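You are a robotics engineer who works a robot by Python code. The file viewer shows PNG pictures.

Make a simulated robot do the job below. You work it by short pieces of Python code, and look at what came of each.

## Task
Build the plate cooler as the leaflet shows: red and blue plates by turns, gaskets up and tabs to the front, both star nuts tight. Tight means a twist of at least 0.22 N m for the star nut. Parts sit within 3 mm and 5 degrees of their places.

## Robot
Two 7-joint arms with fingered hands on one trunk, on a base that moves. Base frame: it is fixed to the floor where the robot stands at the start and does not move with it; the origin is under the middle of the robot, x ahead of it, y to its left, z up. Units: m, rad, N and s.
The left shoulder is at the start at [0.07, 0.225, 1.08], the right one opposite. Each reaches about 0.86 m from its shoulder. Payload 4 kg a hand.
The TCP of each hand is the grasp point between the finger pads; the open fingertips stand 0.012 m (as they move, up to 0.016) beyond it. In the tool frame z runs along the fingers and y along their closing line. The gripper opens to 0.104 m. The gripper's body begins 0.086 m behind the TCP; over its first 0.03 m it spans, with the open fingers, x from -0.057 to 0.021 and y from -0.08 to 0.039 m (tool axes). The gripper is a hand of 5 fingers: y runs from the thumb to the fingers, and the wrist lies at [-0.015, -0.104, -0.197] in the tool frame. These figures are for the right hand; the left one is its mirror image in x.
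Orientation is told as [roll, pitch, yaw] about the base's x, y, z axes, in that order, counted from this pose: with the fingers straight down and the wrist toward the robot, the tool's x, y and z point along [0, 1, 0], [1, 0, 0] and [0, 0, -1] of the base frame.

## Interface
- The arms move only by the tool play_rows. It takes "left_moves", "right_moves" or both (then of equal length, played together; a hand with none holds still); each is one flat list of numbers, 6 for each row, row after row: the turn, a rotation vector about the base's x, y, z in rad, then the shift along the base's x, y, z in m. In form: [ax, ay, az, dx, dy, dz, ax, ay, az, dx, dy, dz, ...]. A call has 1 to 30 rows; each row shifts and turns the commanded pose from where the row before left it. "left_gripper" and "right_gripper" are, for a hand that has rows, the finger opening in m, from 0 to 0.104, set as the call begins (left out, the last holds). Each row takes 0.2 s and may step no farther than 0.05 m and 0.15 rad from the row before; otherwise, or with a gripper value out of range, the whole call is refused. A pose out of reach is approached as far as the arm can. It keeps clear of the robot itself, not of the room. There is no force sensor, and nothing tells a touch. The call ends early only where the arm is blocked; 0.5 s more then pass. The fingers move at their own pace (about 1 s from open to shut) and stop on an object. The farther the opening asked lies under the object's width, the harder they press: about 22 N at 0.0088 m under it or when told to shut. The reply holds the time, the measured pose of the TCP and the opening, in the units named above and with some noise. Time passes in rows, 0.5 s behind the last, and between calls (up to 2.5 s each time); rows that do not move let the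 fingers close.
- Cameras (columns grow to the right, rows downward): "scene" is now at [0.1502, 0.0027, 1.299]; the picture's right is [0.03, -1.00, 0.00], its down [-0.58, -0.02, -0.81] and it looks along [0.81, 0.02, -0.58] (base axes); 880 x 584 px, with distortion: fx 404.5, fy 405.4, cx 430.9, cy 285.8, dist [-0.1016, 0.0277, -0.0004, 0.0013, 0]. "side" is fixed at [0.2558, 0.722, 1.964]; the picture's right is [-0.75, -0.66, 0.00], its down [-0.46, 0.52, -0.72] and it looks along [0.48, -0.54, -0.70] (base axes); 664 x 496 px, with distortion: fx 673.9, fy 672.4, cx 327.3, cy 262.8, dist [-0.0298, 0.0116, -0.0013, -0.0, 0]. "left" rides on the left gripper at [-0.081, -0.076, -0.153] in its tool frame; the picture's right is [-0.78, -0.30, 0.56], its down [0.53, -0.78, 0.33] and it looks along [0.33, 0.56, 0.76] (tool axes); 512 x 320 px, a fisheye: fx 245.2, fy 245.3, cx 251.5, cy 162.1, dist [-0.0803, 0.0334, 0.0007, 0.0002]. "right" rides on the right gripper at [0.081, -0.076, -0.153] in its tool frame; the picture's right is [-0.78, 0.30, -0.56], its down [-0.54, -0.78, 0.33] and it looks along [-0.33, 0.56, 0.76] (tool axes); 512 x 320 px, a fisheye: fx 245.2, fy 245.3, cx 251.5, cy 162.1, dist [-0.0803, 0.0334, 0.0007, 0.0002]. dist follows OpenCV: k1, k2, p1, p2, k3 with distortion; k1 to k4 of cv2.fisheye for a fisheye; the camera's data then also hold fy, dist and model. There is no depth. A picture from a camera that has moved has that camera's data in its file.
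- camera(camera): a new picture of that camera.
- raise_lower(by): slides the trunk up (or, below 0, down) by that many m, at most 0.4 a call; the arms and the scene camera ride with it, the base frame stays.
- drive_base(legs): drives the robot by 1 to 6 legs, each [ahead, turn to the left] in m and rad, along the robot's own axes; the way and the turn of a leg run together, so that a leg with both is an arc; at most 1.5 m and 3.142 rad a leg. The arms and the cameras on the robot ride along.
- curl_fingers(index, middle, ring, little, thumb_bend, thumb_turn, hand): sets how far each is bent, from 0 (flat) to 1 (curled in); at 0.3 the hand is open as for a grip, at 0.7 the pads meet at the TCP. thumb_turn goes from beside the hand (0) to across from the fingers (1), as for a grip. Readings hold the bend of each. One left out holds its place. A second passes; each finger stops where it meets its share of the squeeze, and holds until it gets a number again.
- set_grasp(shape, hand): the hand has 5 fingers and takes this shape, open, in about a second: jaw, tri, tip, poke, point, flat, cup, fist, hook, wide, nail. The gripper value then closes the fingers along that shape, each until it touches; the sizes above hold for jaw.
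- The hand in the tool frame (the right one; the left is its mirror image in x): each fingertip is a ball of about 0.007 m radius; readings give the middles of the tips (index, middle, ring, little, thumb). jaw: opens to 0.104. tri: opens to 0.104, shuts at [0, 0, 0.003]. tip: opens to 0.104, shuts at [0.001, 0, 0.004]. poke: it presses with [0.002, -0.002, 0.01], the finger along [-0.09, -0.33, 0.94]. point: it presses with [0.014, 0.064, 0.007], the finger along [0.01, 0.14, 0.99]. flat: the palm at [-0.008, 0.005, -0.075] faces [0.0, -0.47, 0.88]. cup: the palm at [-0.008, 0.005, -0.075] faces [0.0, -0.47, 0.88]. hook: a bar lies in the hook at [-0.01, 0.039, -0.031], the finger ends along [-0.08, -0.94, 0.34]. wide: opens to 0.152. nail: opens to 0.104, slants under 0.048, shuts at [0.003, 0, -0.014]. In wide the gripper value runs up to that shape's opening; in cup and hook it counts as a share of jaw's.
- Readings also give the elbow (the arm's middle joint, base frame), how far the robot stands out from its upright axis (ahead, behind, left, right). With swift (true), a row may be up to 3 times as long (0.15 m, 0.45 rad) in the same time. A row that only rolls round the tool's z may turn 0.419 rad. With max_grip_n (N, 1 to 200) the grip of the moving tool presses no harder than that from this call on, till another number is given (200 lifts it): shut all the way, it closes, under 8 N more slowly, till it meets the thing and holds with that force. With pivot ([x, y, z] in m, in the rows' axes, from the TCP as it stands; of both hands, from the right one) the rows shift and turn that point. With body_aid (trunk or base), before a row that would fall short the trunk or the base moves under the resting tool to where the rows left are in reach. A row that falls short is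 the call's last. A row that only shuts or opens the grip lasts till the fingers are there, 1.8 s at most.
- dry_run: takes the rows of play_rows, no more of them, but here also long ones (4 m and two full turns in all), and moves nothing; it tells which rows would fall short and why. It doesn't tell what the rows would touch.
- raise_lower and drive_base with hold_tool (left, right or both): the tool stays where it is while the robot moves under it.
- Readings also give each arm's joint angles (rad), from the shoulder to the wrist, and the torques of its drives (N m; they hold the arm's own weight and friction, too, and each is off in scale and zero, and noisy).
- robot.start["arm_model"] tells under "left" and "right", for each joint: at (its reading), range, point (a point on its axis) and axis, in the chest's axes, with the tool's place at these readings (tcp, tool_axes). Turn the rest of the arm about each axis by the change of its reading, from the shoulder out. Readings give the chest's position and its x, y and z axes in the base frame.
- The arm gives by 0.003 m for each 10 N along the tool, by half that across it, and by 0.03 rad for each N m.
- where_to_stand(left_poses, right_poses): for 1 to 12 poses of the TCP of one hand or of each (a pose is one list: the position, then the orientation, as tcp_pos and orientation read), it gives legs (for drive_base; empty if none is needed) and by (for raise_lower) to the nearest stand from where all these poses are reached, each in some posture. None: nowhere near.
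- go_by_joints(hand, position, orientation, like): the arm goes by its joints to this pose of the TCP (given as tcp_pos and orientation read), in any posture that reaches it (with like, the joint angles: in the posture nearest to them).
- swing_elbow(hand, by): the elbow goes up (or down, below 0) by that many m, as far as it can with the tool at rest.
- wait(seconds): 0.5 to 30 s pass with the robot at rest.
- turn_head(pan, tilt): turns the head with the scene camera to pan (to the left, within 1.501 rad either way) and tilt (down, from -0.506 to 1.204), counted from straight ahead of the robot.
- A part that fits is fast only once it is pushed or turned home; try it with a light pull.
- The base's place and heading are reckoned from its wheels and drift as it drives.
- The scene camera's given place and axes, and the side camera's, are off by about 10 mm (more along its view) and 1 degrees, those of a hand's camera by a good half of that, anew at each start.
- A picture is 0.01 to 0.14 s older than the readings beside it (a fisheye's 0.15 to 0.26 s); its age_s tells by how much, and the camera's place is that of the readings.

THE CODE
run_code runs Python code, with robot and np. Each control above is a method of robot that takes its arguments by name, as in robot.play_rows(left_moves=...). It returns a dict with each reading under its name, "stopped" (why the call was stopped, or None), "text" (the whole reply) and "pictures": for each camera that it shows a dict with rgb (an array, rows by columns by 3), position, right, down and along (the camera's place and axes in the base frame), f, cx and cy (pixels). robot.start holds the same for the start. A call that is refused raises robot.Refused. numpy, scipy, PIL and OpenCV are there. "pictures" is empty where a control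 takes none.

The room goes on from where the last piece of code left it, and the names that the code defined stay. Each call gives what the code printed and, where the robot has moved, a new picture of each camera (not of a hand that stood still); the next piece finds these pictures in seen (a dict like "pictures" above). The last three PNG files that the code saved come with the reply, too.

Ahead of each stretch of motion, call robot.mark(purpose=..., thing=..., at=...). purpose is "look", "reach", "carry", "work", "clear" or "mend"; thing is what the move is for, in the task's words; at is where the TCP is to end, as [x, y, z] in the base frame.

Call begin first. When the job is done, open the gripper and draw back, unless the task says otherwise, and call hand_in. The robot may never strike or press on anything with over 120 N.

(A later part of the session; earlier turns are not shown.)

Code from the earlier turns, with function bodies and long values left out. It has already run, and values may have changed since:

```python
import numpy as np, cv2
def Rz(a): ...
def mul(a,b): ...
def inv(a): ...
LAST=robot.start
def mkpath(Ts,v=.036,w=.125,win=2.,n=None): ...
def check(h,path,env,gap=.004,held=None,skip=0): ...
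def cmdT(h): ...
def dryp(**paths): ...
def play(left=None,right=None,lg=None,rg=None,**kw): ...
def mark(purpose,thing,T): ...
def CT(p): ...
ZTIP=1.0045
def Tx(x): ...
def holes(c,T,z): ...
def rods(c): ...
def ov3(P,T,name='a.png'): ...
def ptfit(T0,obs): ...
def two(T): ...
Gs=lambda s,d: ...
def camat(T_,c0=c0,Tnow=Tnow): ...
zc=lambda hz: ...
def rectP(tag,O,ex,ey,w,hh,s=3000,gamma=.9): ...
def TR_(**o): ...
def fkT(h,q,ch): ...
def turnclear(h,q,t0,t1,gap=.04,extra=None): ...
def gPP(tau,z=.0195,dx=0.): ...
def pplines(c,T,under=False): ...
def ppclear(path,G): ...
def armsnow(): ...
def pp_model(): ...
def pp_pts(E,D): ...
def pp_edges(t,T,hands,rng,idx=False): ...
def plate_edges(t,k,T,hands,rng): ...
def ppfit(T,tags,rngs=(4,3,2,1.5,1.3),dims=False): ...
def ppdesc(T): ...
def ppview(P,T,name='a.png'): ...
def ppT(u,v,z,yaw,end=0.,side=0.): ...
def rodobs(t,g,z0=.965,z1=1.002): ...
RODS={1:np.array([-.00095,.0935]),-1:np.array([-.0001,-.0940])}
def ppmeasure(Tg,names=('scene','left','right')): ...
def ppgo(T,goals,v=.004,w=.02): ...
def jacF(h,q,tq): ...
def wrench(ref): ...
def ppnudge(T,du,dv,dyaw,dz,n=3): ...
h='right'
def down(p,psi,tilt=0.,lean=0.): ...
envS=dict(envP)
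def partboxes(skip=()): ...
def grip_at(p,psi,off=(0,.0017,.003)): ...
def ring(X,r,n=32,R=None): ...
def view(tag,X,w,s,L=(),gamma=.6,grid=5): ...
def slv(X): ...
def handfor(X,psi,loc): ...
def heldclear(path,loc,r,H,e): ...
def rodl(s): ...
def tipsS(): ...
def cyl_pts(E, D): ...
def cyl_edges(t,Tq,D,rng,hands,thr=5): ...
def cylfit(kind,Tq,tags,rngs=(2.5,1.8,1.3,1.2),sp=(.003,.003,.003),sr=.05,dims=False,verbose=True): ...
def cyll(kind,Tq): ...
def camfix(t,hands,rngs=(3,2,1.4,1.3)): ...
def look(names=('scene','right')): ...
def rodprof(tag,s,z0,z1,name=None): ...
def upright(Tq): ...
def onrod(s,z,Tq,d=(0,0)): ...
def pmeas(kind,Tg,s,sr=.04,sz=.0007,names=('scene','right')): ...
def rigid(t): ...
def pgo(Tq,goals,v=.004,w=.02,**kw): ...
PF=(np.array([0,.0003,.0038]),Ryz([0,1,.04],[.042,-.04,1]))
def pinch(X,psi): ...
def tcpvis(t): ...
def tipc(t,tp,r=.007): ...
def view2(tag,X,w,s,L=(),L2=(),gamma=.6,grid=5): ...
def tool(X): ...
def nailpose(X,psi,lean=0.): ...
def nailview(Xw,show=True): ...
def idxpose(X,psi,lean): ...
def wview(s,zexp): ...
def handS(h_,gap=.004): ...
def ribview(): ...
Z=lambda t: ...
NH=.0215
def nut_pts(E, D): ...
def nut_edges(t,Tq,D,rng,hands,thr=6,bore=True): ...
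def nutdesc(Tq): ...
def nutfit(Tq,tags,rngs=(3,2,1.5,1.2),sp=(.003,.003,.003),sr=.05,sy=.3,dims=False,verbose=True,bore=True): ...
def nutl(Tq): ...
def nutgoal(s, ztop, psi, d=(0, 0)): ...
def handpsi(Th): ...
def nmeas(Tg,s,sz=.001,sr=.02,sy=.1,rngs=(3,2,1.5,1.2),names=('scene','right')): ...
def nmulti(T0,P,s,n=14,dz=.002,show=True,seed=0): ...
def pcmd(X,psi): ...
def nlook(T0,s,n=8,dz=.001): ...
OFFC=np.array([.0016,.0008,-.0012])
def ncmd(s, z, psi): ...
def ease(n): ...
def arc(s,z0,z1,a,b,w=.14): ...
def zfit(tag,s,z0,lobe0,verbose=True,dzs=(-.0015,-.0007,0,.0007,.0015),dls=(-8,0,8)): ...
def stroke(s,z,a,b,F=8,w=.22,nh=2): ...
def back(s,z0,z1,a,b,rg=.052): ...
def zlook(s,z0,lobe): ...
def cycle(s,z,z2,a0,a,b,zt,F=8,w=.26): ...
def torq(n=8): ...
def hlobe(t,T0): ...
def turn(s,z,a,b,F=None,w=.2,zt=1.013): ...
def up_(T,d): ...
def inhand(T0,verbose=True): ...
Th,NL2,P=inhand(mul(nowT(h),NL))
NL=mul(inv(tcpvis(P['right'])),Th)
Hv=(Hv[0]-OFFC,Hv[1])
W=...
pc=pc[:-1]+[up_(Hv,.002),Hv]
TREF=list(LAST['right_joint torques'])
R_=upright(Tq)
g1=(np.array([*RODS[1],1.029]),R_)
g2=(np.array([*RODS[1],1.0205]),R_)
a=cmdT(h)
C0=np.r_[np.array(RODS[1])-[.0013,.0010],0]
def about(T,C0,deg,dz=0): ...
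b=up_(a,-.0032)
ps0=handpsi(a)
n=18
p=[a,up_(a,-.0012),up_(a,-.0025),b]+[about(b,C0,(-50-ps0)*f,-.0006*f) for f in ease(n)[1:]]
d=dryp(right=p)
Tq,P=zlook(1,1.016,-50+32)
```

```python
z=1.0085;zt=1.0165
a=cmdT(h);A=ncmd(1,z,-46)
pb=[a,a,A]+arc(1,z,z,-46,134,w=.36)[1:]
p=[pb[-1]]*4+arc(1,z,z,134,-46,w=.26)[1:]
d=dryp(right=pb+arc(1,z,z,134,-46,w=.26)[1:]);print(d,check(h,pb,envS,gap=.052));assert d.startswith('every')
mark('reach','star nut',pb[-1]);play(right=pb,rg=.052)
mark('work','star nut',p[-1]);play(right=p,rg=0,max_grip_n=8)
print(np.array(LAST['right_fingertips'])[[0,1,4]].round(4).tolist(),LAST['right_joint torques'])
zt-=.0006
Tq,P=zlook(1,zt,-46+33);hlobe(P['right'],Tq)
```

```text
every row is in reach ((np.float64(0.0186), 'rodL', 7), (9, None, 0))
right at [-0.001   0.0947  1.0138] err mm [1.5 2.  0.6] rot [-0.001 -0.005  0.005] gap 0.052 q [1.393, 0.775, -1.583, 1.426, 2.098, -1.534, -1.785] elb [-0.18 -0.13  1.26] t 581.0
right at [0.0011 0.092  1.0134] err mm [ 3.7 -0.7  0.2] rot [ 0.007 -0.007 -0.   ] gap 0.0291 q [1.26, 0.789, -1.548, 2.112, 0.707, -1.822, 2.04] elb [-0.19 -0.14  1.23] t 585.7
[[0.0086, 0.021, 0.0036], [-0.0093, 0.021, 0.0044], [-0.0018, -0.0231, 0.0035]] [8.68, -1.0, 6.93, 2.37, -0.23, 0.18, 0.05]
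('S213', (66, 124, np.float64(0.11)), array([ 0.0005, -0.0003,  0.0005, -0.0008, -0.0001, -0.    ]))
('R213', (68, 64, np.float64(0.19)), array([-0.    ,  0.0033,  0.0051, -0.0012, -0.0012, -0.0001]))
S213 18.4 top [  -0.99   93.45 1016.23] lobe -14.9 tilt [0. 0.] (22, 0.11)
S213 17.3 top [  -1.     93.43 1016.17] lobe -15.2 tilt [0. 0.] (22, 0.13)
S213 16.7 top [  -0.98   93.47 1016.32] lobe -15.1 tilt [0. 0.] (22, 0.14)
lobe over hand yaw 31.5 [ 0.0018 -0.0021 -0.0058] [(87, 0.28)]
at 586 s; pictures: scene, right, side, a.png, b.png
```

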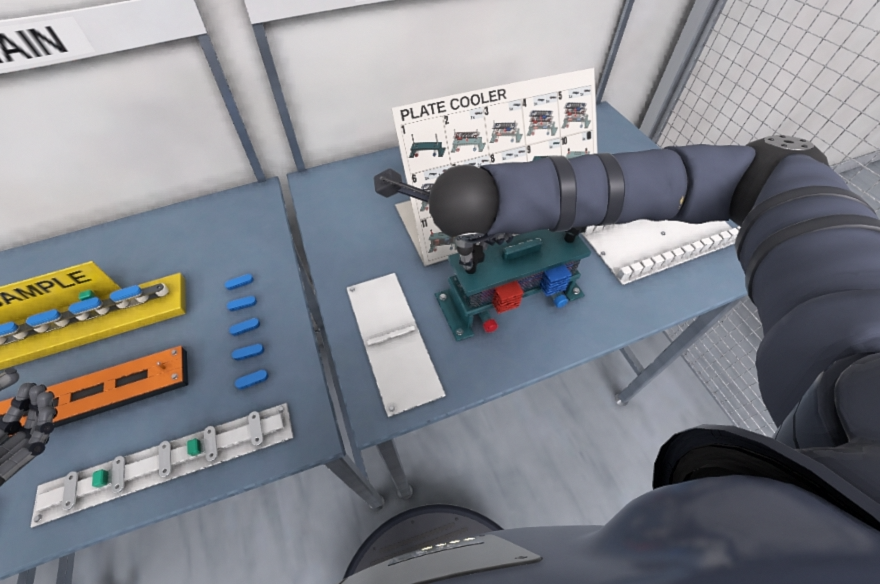

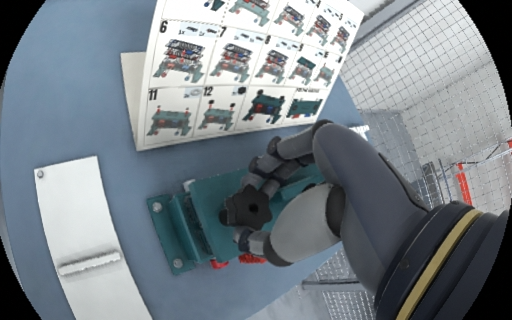

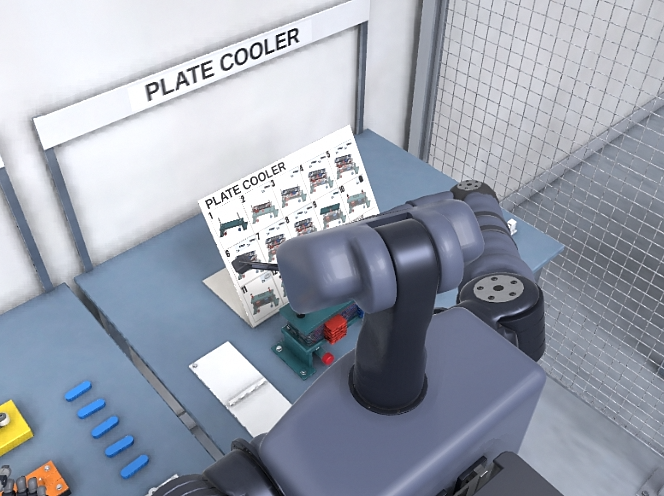

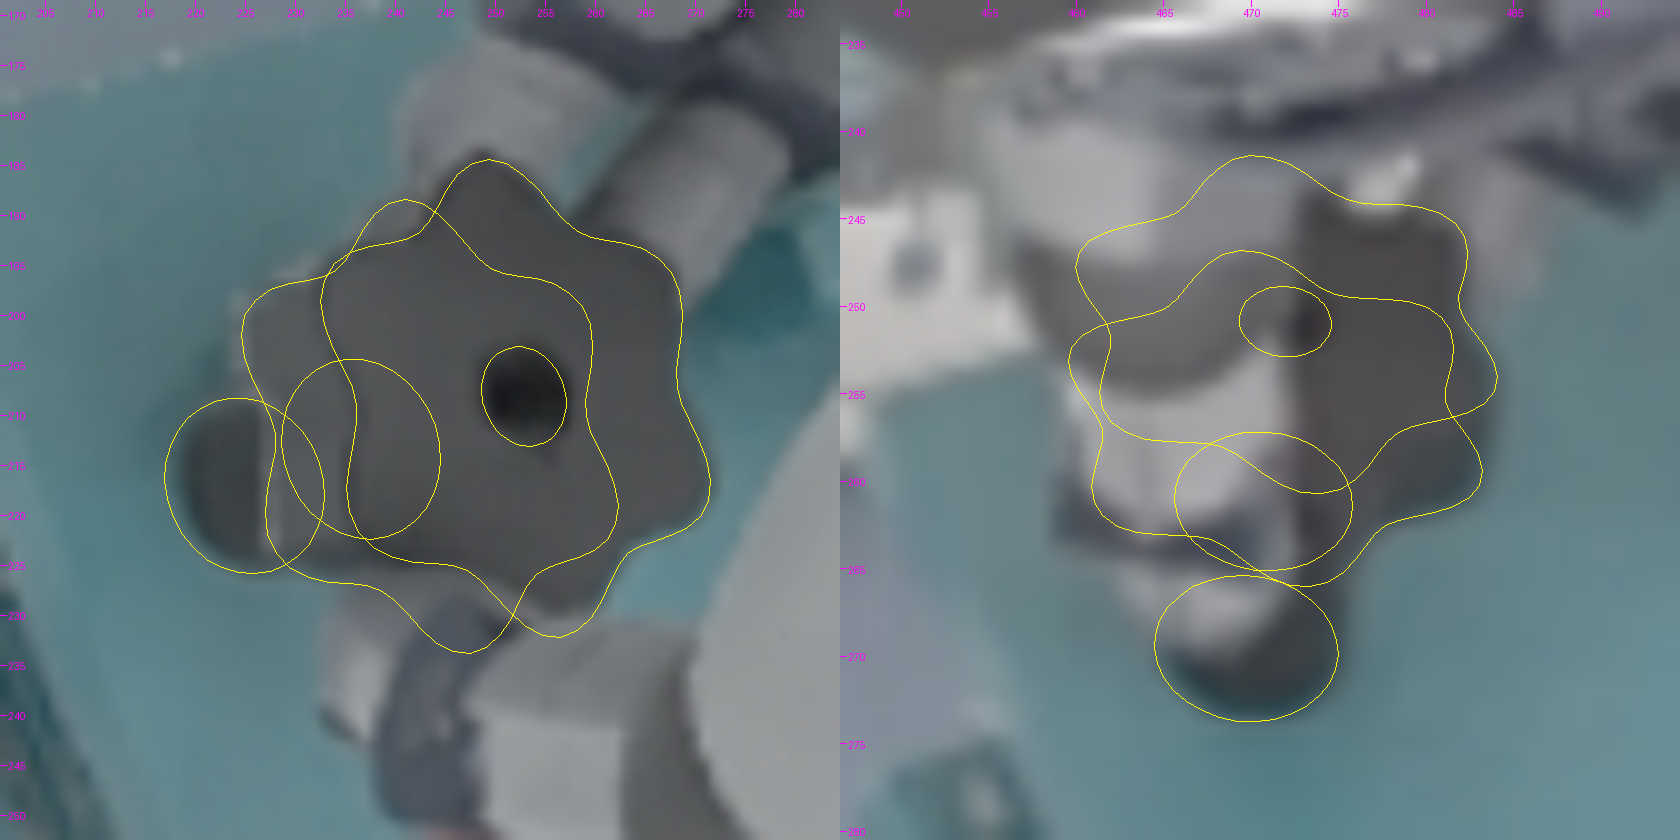

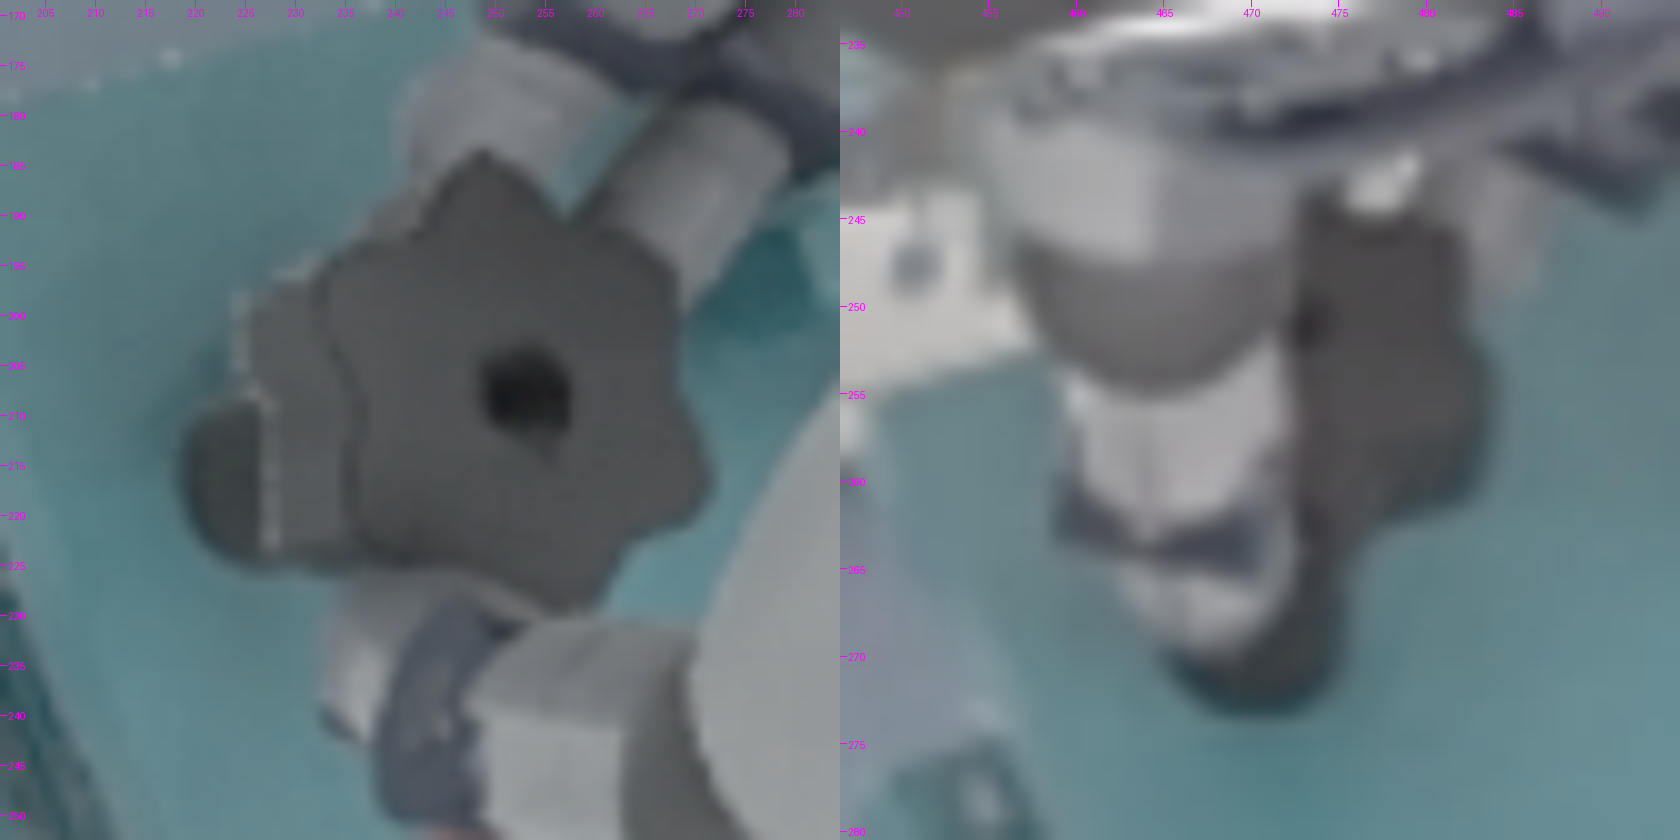

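```python
OFFR=OFFC.copy();OFFL=np.array([.0023,.0007,-.0006])
def cycle(s,z2,a,b,zt,F=8,w=.26,stop=None):
    c=cmdT(h);a0=handpsi(c);A=ncmd(s,z2,a0)
    pb=[c,c,A]+arc(s,z2,z2,a0,a,w=.36)[1:];mark('reach','star nut',pb[-1]);play(right=pb,rg=.052)
    p=[pb[-1]]*4+arc(s,z2,z2,a,b,w=w)[1:]
    mark('work','star nut',p[-1]);play(right=p,rg=0,max_grip_n=F)
    print(np.array(LAST['right_fingertips'])[[0,1,4]].round(4).tolist(),LAST['right_joint torques'])
    T,P=zlook(s,zt,b+33);lo=hlobe(P['right'],T)
    return T,P,lo
OFFC=OFFL
for i in range(2):
    z-=.0006;zt-=.00062
    Tq,P,lo=cycle(1,z,134,-46,zt)
    if abs(lo-33)>8 or LAST['right_finger_gap']>.031: print('changed');break
```

```text
right at [-0.0014  0.0948  1.0113] err mm [ 1.9  2.  -0.7] rot [0.006 0.001 0.005] gap 0.0516 q [1.403, 0.773, -1.616, 1.419, 2.119, -1.517, -1.801] elb [-0.18 -0.13  1.27] t 589.9
right at [0.0009 0.0915 1.0112] err mm [ 4.1 -1.3 -0.8] rot [ 0.001 -0.001  0.003] gap 0.028 q [1.314, 0.785, -1.62, 2.105, 0.733, -1.792, 2.068] elb [-0.18 -0.13  1.25] t 594.6
[[0.0091, 0.0195, 0.004], [-0.0094, 0.0199, 0.0038], [-0.0003, -0.0232, 0.003]] [7.87, -0.85, 7.26, 2.61, -0.09, 0.33, -0.02]
('S214', (64, 132, np.float64(0.09)), array([ 0.0003,  0.0006,  0.0002, -0.    ,  0.0002,  0.0004]))
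('R214', (66, 65, np.float64(0.19)), array([ 0.0063,  0.0031,  0.0561, -0.0074,  0.0001, -0.0003]))
S214 19.8 top [  -0.95   93.51 1015.78] lobe -14.1 tilt [ 0. -0.] (23, 0.1)
S214 19.5 top [  -0.94   93.52 1015.75] lobe -14.0 tilt [0. 0.] (22, 0.09)
S214 19.5 top [  -0.93   93.54 1015.92] lobe -14.3 tilt [ 0. -0.] (22, 0.09)
lobe over hand yaw 31.0 [ 0.0013 -0.0022 -0.0056] [(78, 0.23)]
right at [-0.0015  0.0946  1.0121] err mm [1.7 1.8 0.7] rot [ 0.001 -0.006  0.002] gap 0.052 q [1.401, 0.775, -1.614, 1.424, 2.112, -1.513, -1.798] elb [-0.18 -0.13  1.27] t 598.7
right at [0.0002 0.0925 1.0109] err mm [ 3.4 -0.3 -0.5] rot [ 0.006 -0.004 -0.004] gap 0.0305 q [1.307, 0.787, -1.6, 2.108, 0.735, -1.803, 2.068] elb [-0.18 -0.13  1.24] t 603.6
[[0.0095, 0.0204, 0.0047], [-0.0088, 0.0223, 0.0041], [0.0003, -0.0233, 0.0026]] [7.95, -1.58, 6.5, 2.59, -0.23, 0.06, 0.08]
('S215', (62, 133, np.float64(0.15)), array([ 0.0005,  0.0006,  0.0005, -0.    , -0.0001,  0.0004]))
('R215', (68, 63, np.float64(0.12)), array([ 0.0011,  0.0049,  0.0059, -0.0002, -0.0006, -0.0003]))
S215 23.3 top [  -0.96   93.5  1014.69] lobe -13.2 tilt [0. 0.] (27, 0.1)
S215 22.4 top [  -0.96   93.5  1014.7 ] lobe -13.1 tilt [0. 0.] (26, 0.1)
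S215 21.8 top [  -0.97   93.47 1014.7 ] lobe -13.1 tilt [0. 0.] (26, 0.11)
lobe over hand yaw 35.1 [-0.0004 -0.0008 -0.0041] [(92, 0.22)]
at 604 s; pictures: scene, side, a.png, b.png
```

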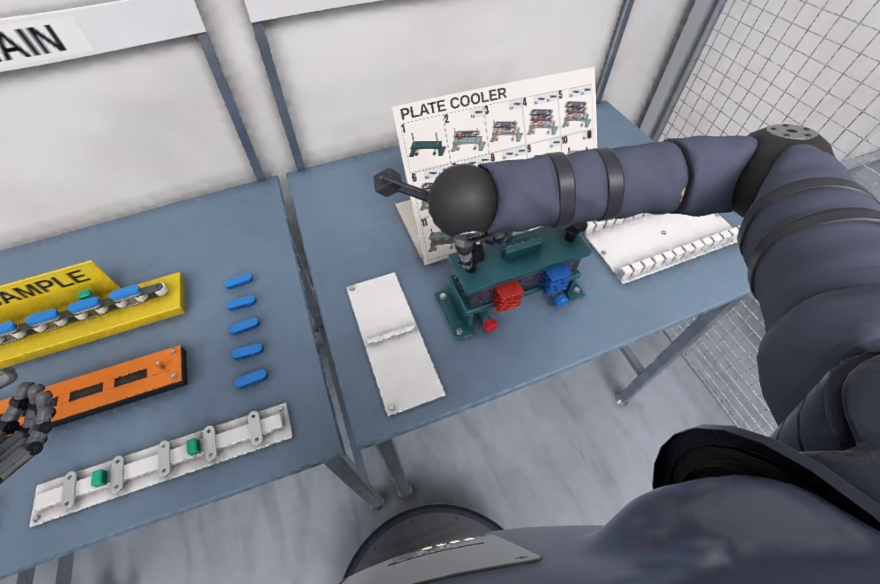

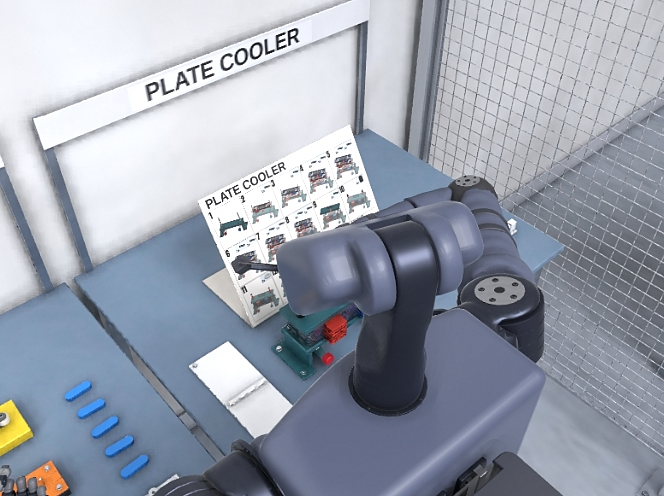

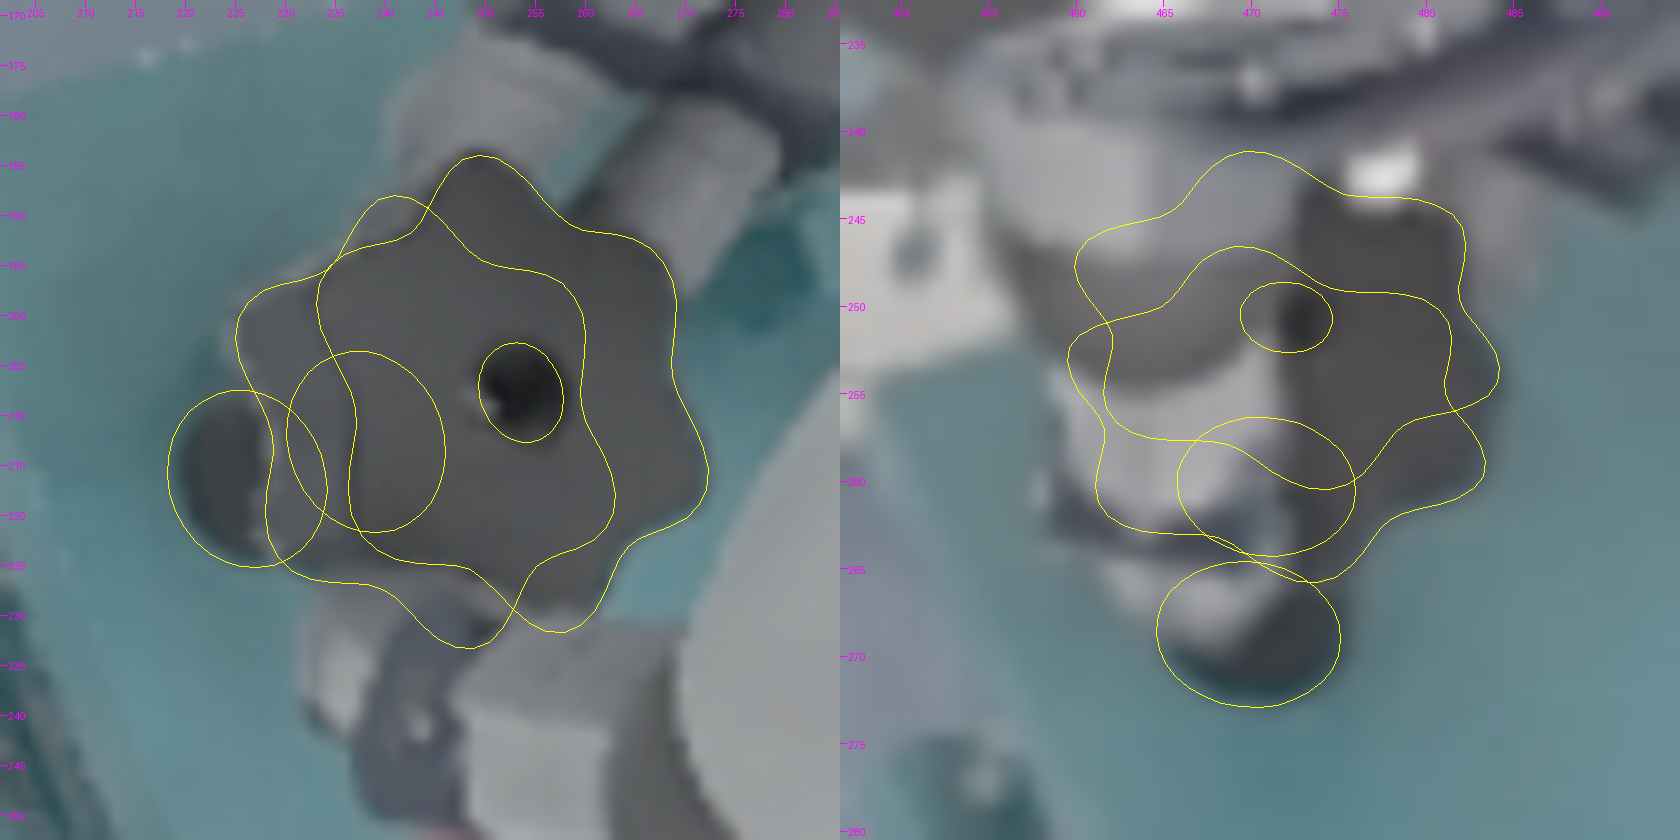

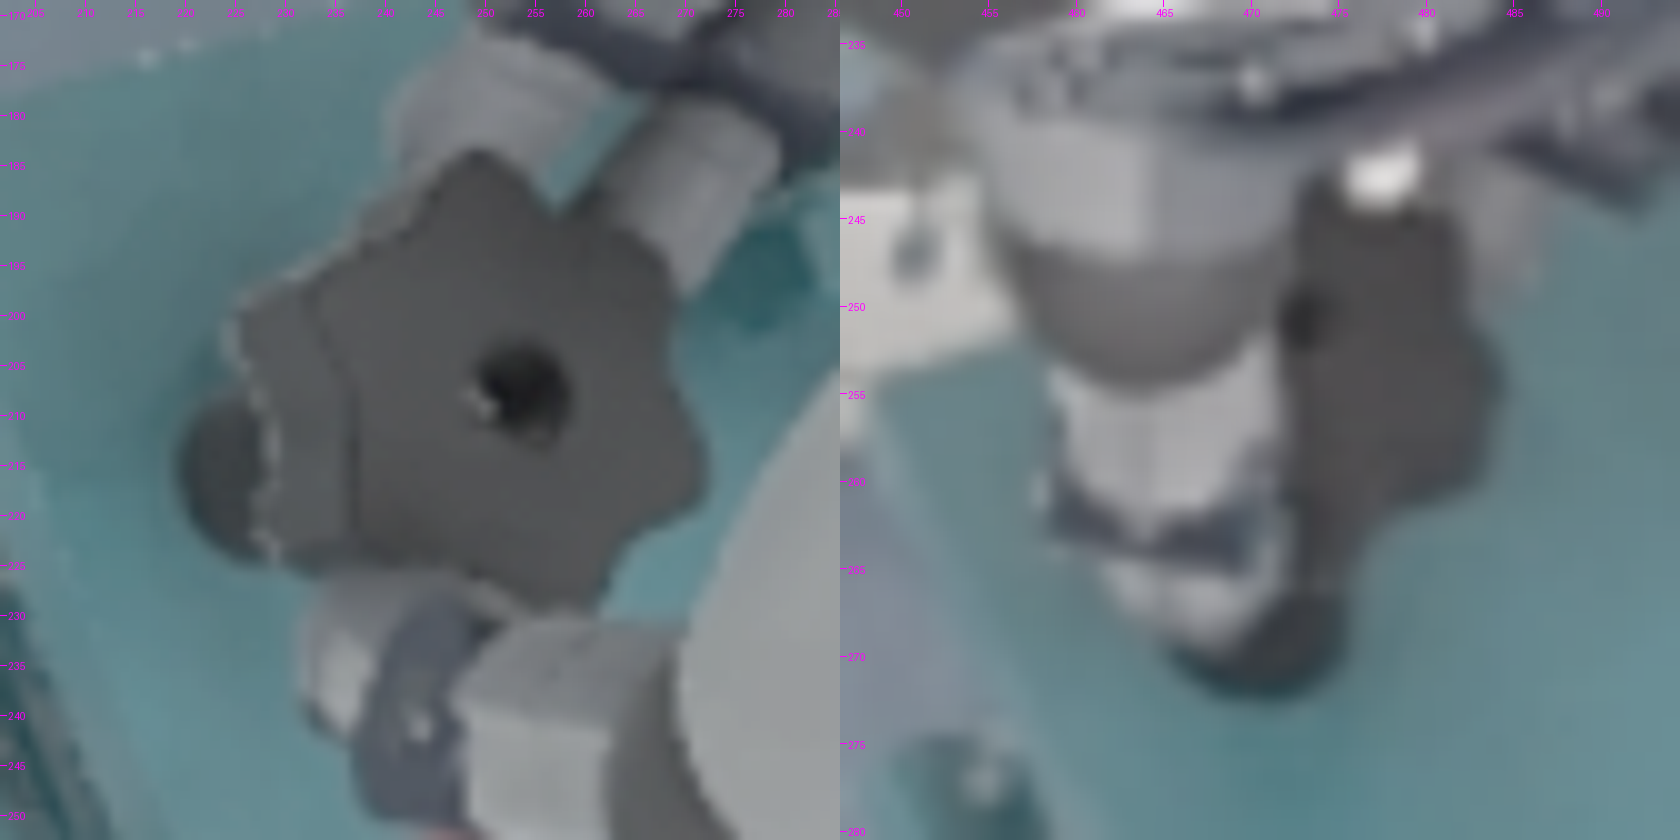

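```python
for i in range(2):
    z-=.0006;zt-=.00062
    Tq,P,lo=cycle(1,z,135,-46,zt)
    if abs(lo-33)>8 or LAST['right_finger_gap']>.0315: print('changed');break
```

```text
right at [-0.0011  0.0946  1.0109] err mm [2.1 1.8 0.1] rot [0.003 0.001 0.001] gap 0.0512 q [1.405, 0.766, -1.62, 1.412, 2.117, -1.524, -1.813] elb [-0.17 -0.13  1.26] t 608.0
right at [-0.0012  0.0927  1.0107] err mm [ 2.1 -0.1 -0.1] rot [ 0.005 -0.001 -0.003] gap 0.0292 q [1.29, 0.787, -1.59, 2.105, 0.724, -1.803, 2.059] elb [-0.19 -0.13  1.24] t 613.1
[[0.009, 0.0196, 0.0041], [-0.0093, 0.022, 0.0029], [0.0002, -0.0227, 0.003]] [7.71, -1.53, 6.64, 2.62, -0.14, -0.09, 0.02]
('S216', (66, 123, np.float64(0.1)), array([ 0.0004,  0.0003,  0.0002, -0.0003, -0.0001,  0.0001]))
('R216', (68, 63, np.float64(0.11)), array([-0.0009,  0.005 ,  0.0078, -0.0002, -0.0008,  0.0009]))
S216 21.2 top [  -0.97   93.46 1014.3 ] lobe -11.0 tilt [-0. -0.] (24, 0.09)
S216 20.7 top [  -0.97   93.45 1014.24] lobe -10.9 tilt [-0. -0.] (24, 0.1)
S216 20.7 top [  -0.97   93.45 1014.31] lobe -10.9 tilt [-0. -0.] (24, 0.1)
lobe over hand yaw 36.4 [-0.0002 -0.0005 -0.0035] [(91, 0.17)]
right at [-0.0008  0.0947  1.0108] err mm [2.4 1.9 0.6] rot [ 0.001 -0.005  0.004] gap 0.0516 q [1.428, 0.77, -1.653, 1.419, 2.131, -1.51, -1.822] elb [-0.18 -0.13  1.27] t 617.1
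right at [-0.001   0.0922  1.0098] err mm [ 2.2 -0.6 -0.4] rot [ 0.005 -0.001 -0.007] gap 0.028 q [1.332, 0.784, -1.635, 2.103, 0.749, -1.789, 2.087] elb [-0.18 -0.13  1.25] t 622.2
[[0.0091, 0.0208, 0.0031], [-0.0092, 0.0224, 0.0043], [-0.0008, -0.0232, 0.0035]] [8.12, -2.2, 7.67, 2.51, -0.37, 0.39, 0.13]
('S217', (62, 130, np.float64(0.09)), array([0.0003, 0.0009, 0.0003, 0.    , 0.0001, 0.0005]))
('R217', (66, 63, np.float64(0.12)), array([ 0.0006,  0.0014,  0.0052, -0.002 ,  0.    , -0.0002]))
S217 20.7 top [  -1.     93.43 1013.9 ] lobe -10.5 tilt [-0.  0.] (24, 0.1)
S217 19.5 top [  -0.99   93.42 1013.88] lobe -10.4 tilt [-0.  0.] (24, 0.12)
S217 19.5 top [  -0.99   93.43 1013.9 ] lobe -10.6 tilt [-0.  0.] (24, 0.12)
lobe over hand yaw 37.3 [-0.0004  0.0003 -0.0028] [(90, 0.15)]
at 622 s; pictures: scene, side, a.png, b.png
```

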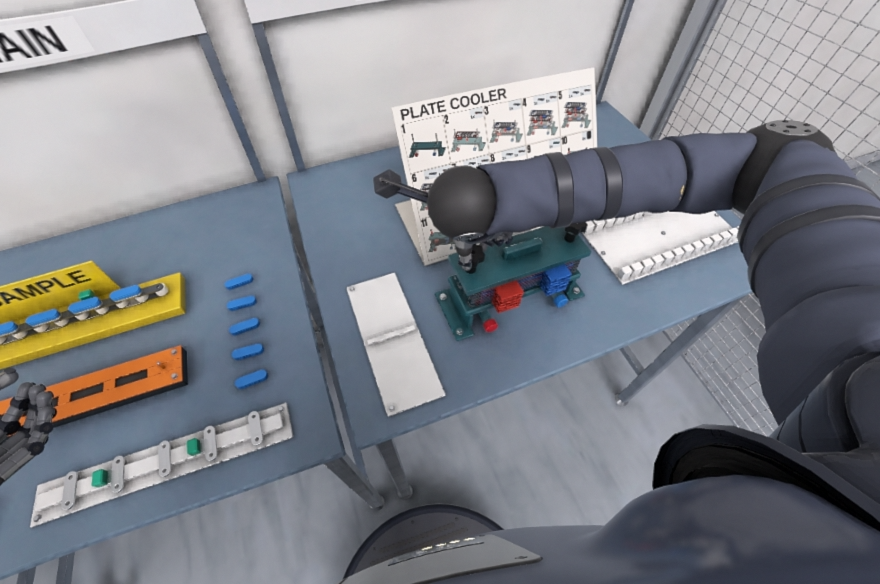

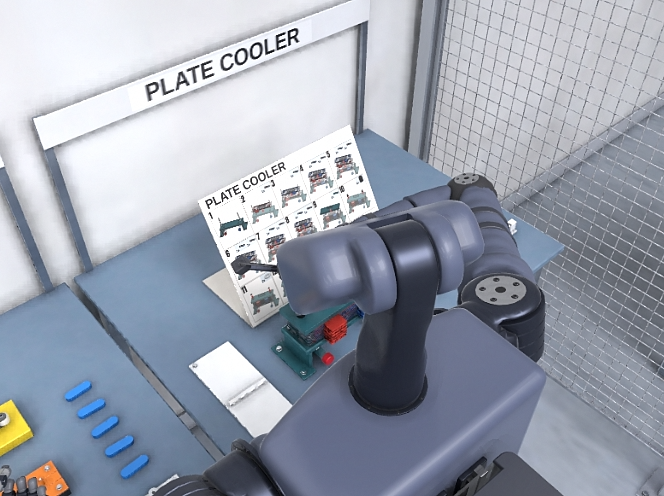

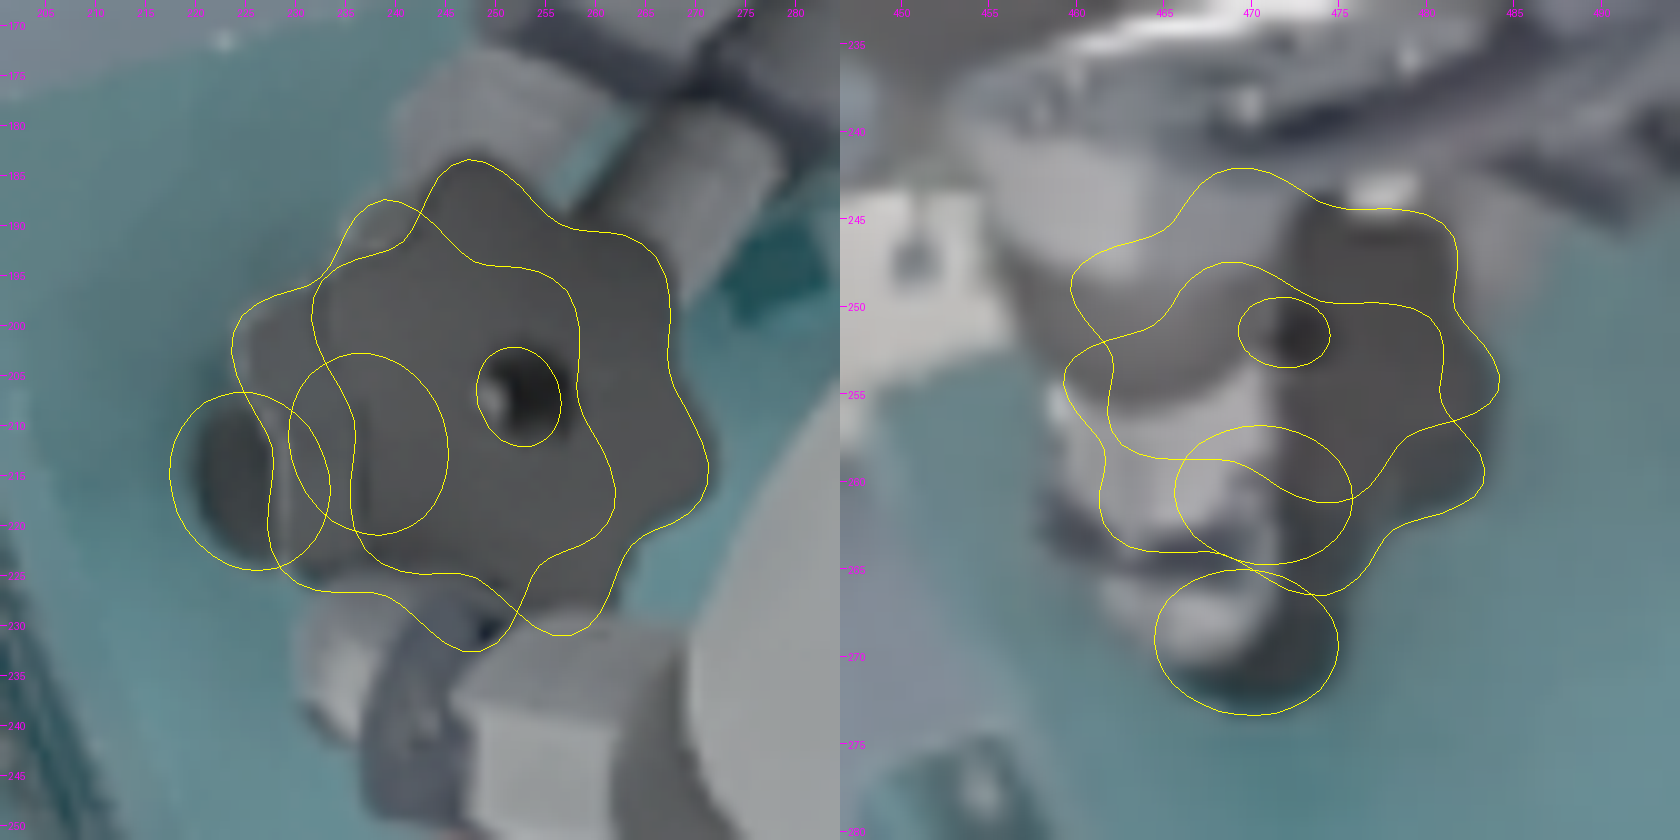

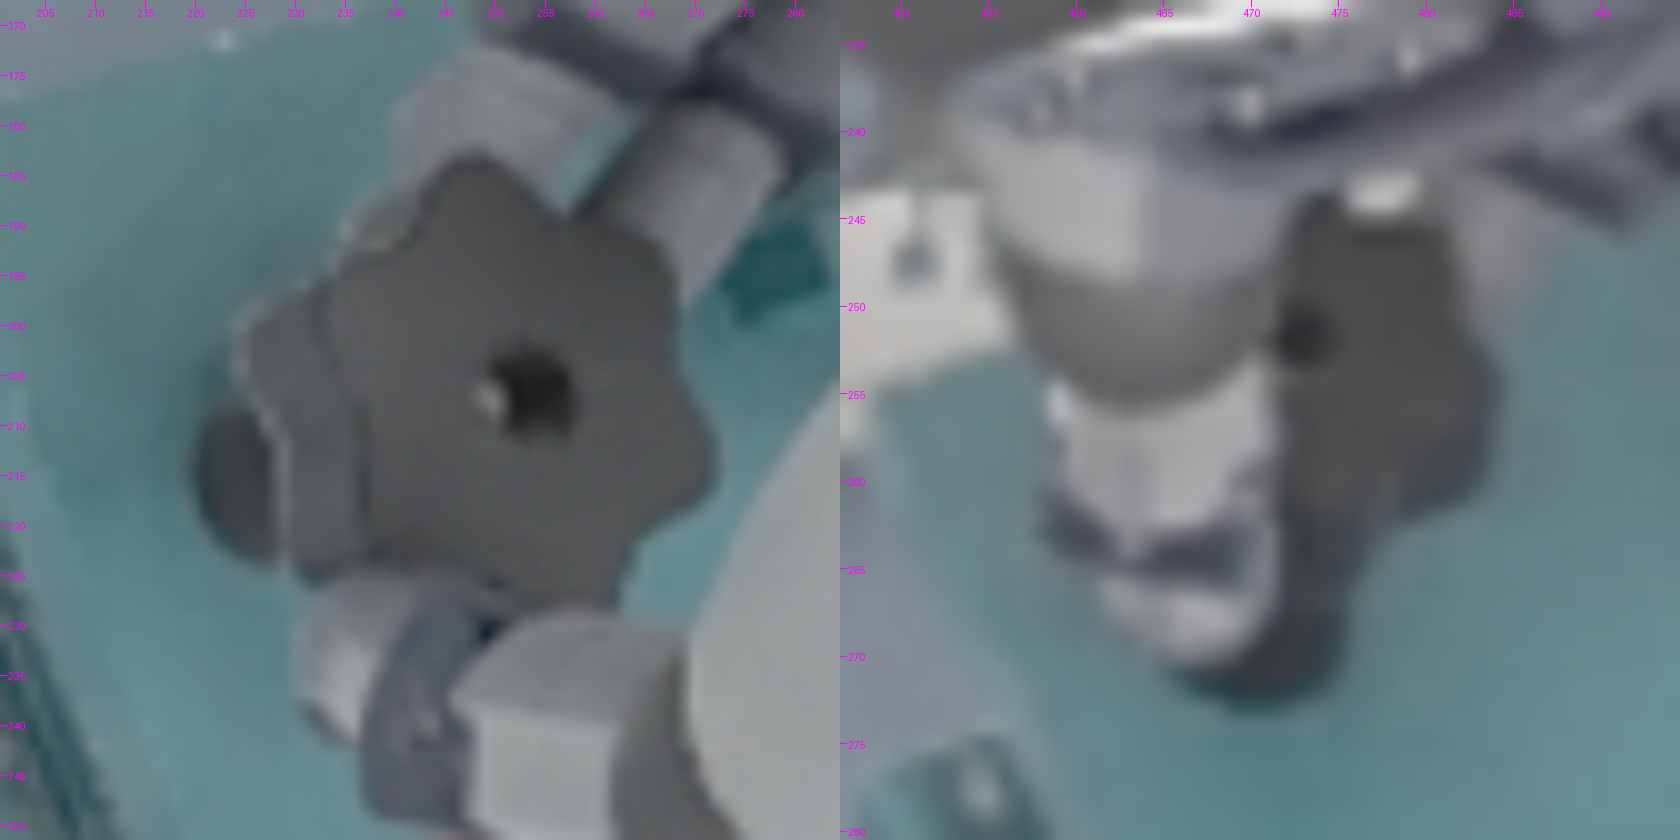

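```python
z-=.0006;zt-=.0004
Tq,P,lo=cycle(1,z,138,30,zt,w=.22)
```

```text
right at [-0.001   0.0937  1.0086] err mm [ 2.2  0.9 -1. ] rot [ 0.005 -0.    -0.002] gap 0.0519 q [1.438, 0.75, -1.677, 1.401, 2.14, -1.524, -1.868] elb [-0.17 -0.13  1.27] t 626.3
right at [-0.0001  0.0941  1.0101] err mm [3.2 1.3 0.5] rot [ 0.007 -0.    -0.005] gap 0.0282 q [1.545, 1.136, -1.874, 2.103, 1.004, -0.728, 0.654] elb [-0.27 -0.2   1.3 ] t 630.3
[[0.0084, 0.0189, 0.004], [-0.009, 0.0213, 0.0048], [-0.0009, -0.0241, 0.0033]] [6.51, -1.37, 7.71, 2.14, -0.05, 0.42, 0.05]
('S218', (72, 163, np.float64(0.09)), array([ 0.0003,  0.0006,  0.0008, -0.0001, -0.0002,  0.0003]))
('R218', (28, 97, np.float64(0.1)), array([ 0.0016,  0.0037,  0.0175, -0.0007, -0.0017, -0.0009]))
S218 30.5 top [  -0.99   93.1  1012.87] lobe 68.4 tilt [ 0.2 -0. ] (52, 0.21)
S218 28.7 top [  -0.99   93.06 1012.84] lobe 68.6 tilt [ 0.2 -0. ] (51, 0.22)
S218 28.2 top [  -0.99   93.26 1012.94] lobe 67.2 tilt [ 0.2 -0. ] (52, 0.23)
lobe over hand yaw 35.6 [ 0.0009 -0.002  -0.0053] [(91, 0.17)]
at 630 s; pictures: scene, right, side, a.png, b.png
```

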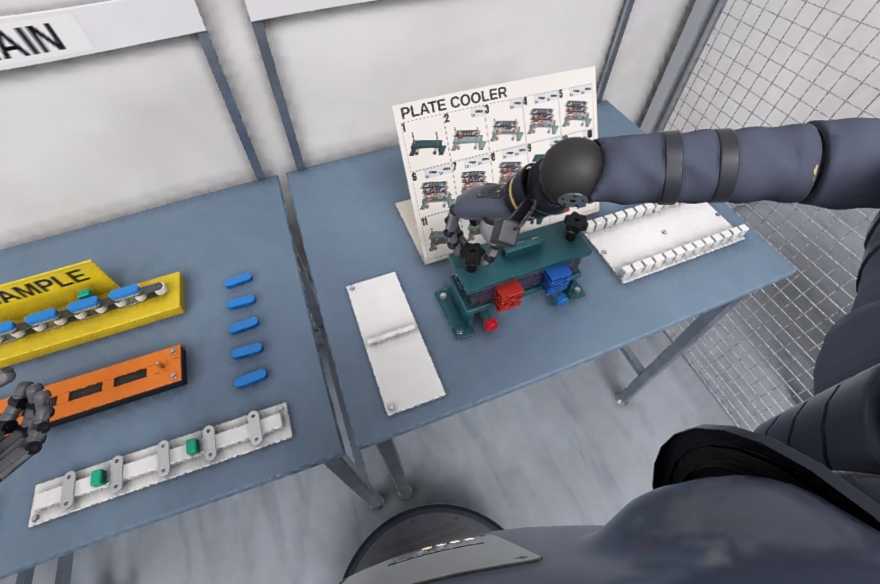

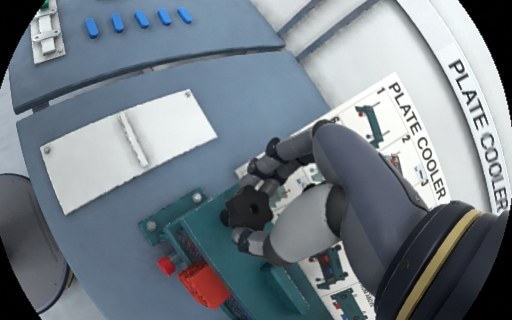

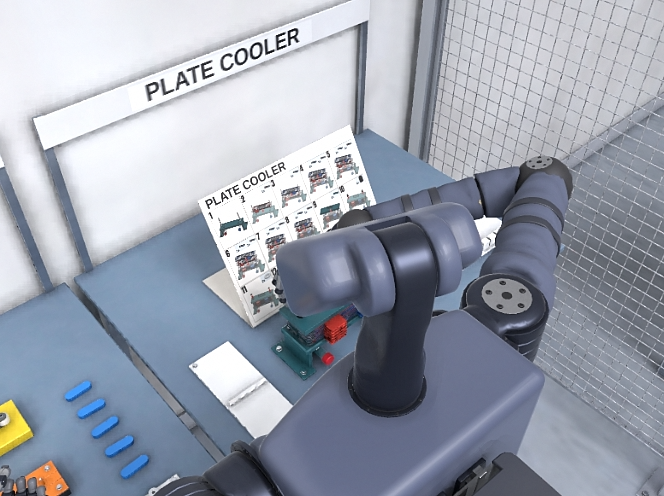

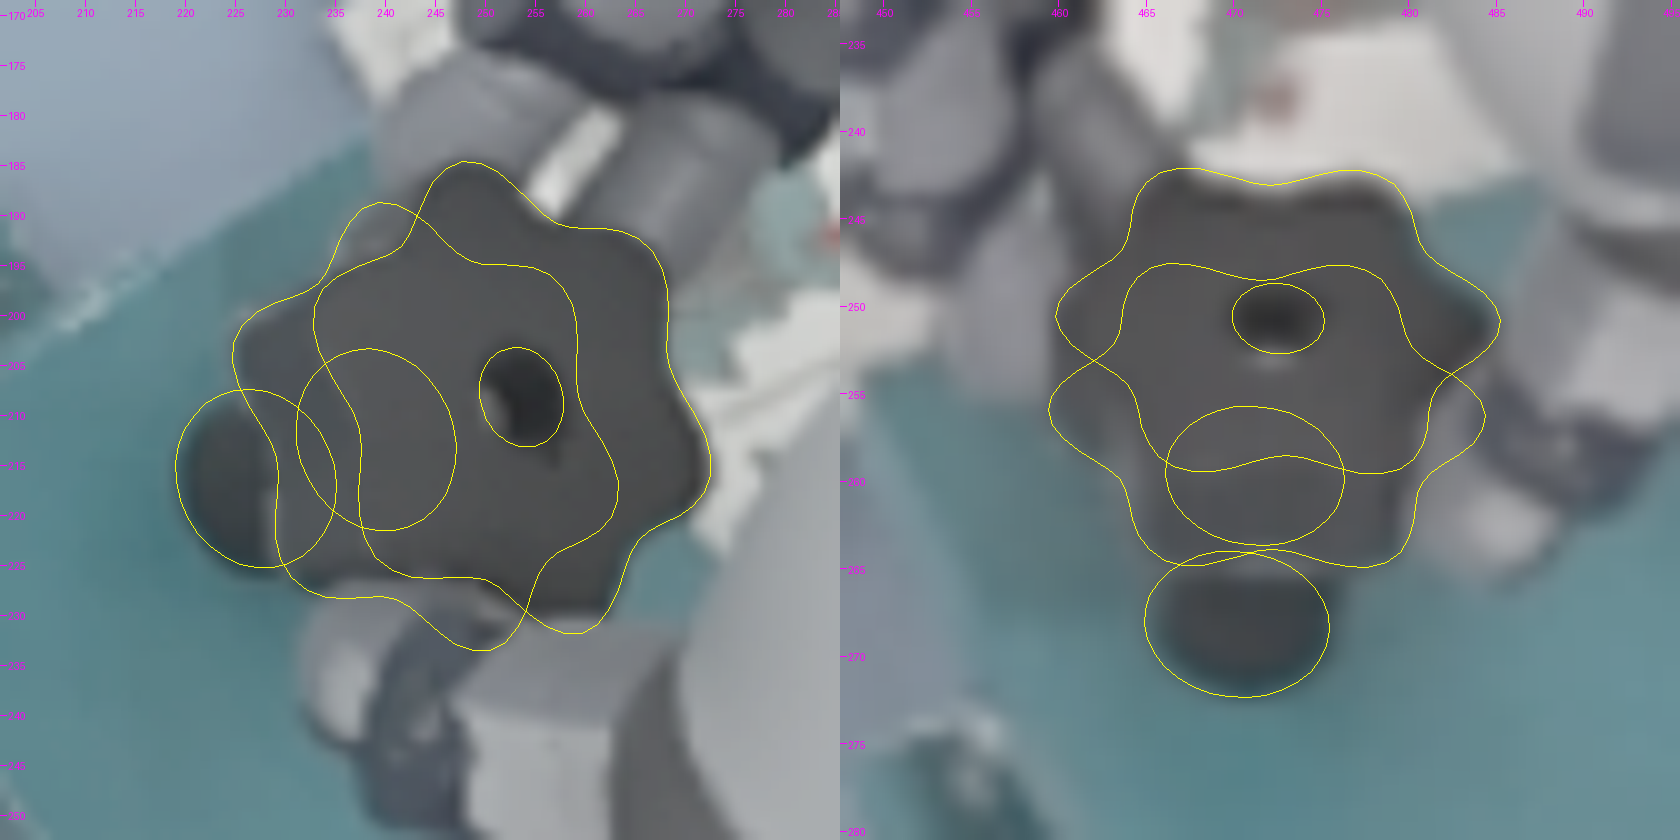

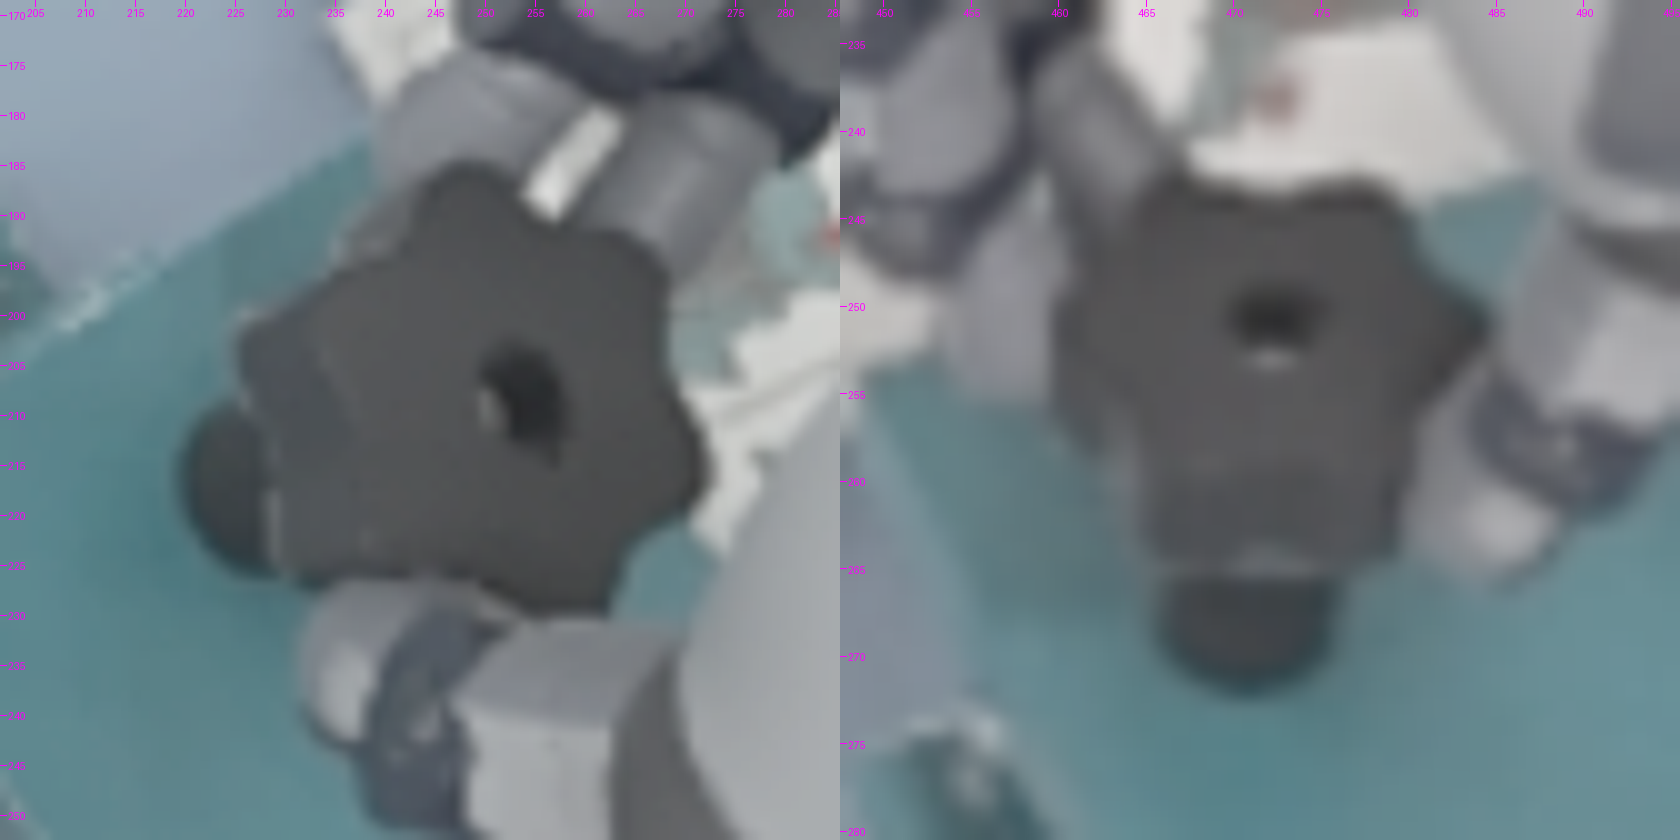

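```python
Tq,P,lo=turn(1,z,30,-46,zt=1.0127)
```

```text
right at [-0.      0.0925  1.0097] err mm [ 3.2 -0.3  0.1] rot [ 0.001  0.003 -0.004] gap 0.0282 q [1.377, 0.778, -1.684, 2.103, 0.773, -1.77, 2.105] elb [-0.18 -0.13  1.26] t 632.5
[[0.0095, 0.0201, 0.0048], [-0.0088, 0.0219, 0.0036], [0.0003, -0.0232, 0.004]] [7.68, -1.06, 6.31, 3.3, -0.02, 0.19, 0.0]
('S219', (58, 133, np.float64(0.09)), array([ 0.0009,  0.0013,  0.0006,  0.    , -0.0003,  0.001 ]))
('R219', (66, 63, np.float64(0.17)), array([ 0.0036,  0.0052,  0.0045, -0.0004, -0.0019, -0.0003]))
S219 22.6 top [  -1.02   93.36 1013.15] lobe -10.1 tilt [0. 0.] (27, 0.11)
S219 19.2 top [  -1.     93.41 1013.16] lobe -10.3 tilt [0. 0.] (27, 0.16)
S219 19.2 top [  -1.01   93.39 1013.11] lobe -10.6 tilt [0. 0.] (27, 0.16)
lobe over hand yaw 37.0 [-0.0006 -0.0004 -0.0037] [(92, 0.17)]
at 632 s; pictures: scene, right, side, a.png, b.png
```

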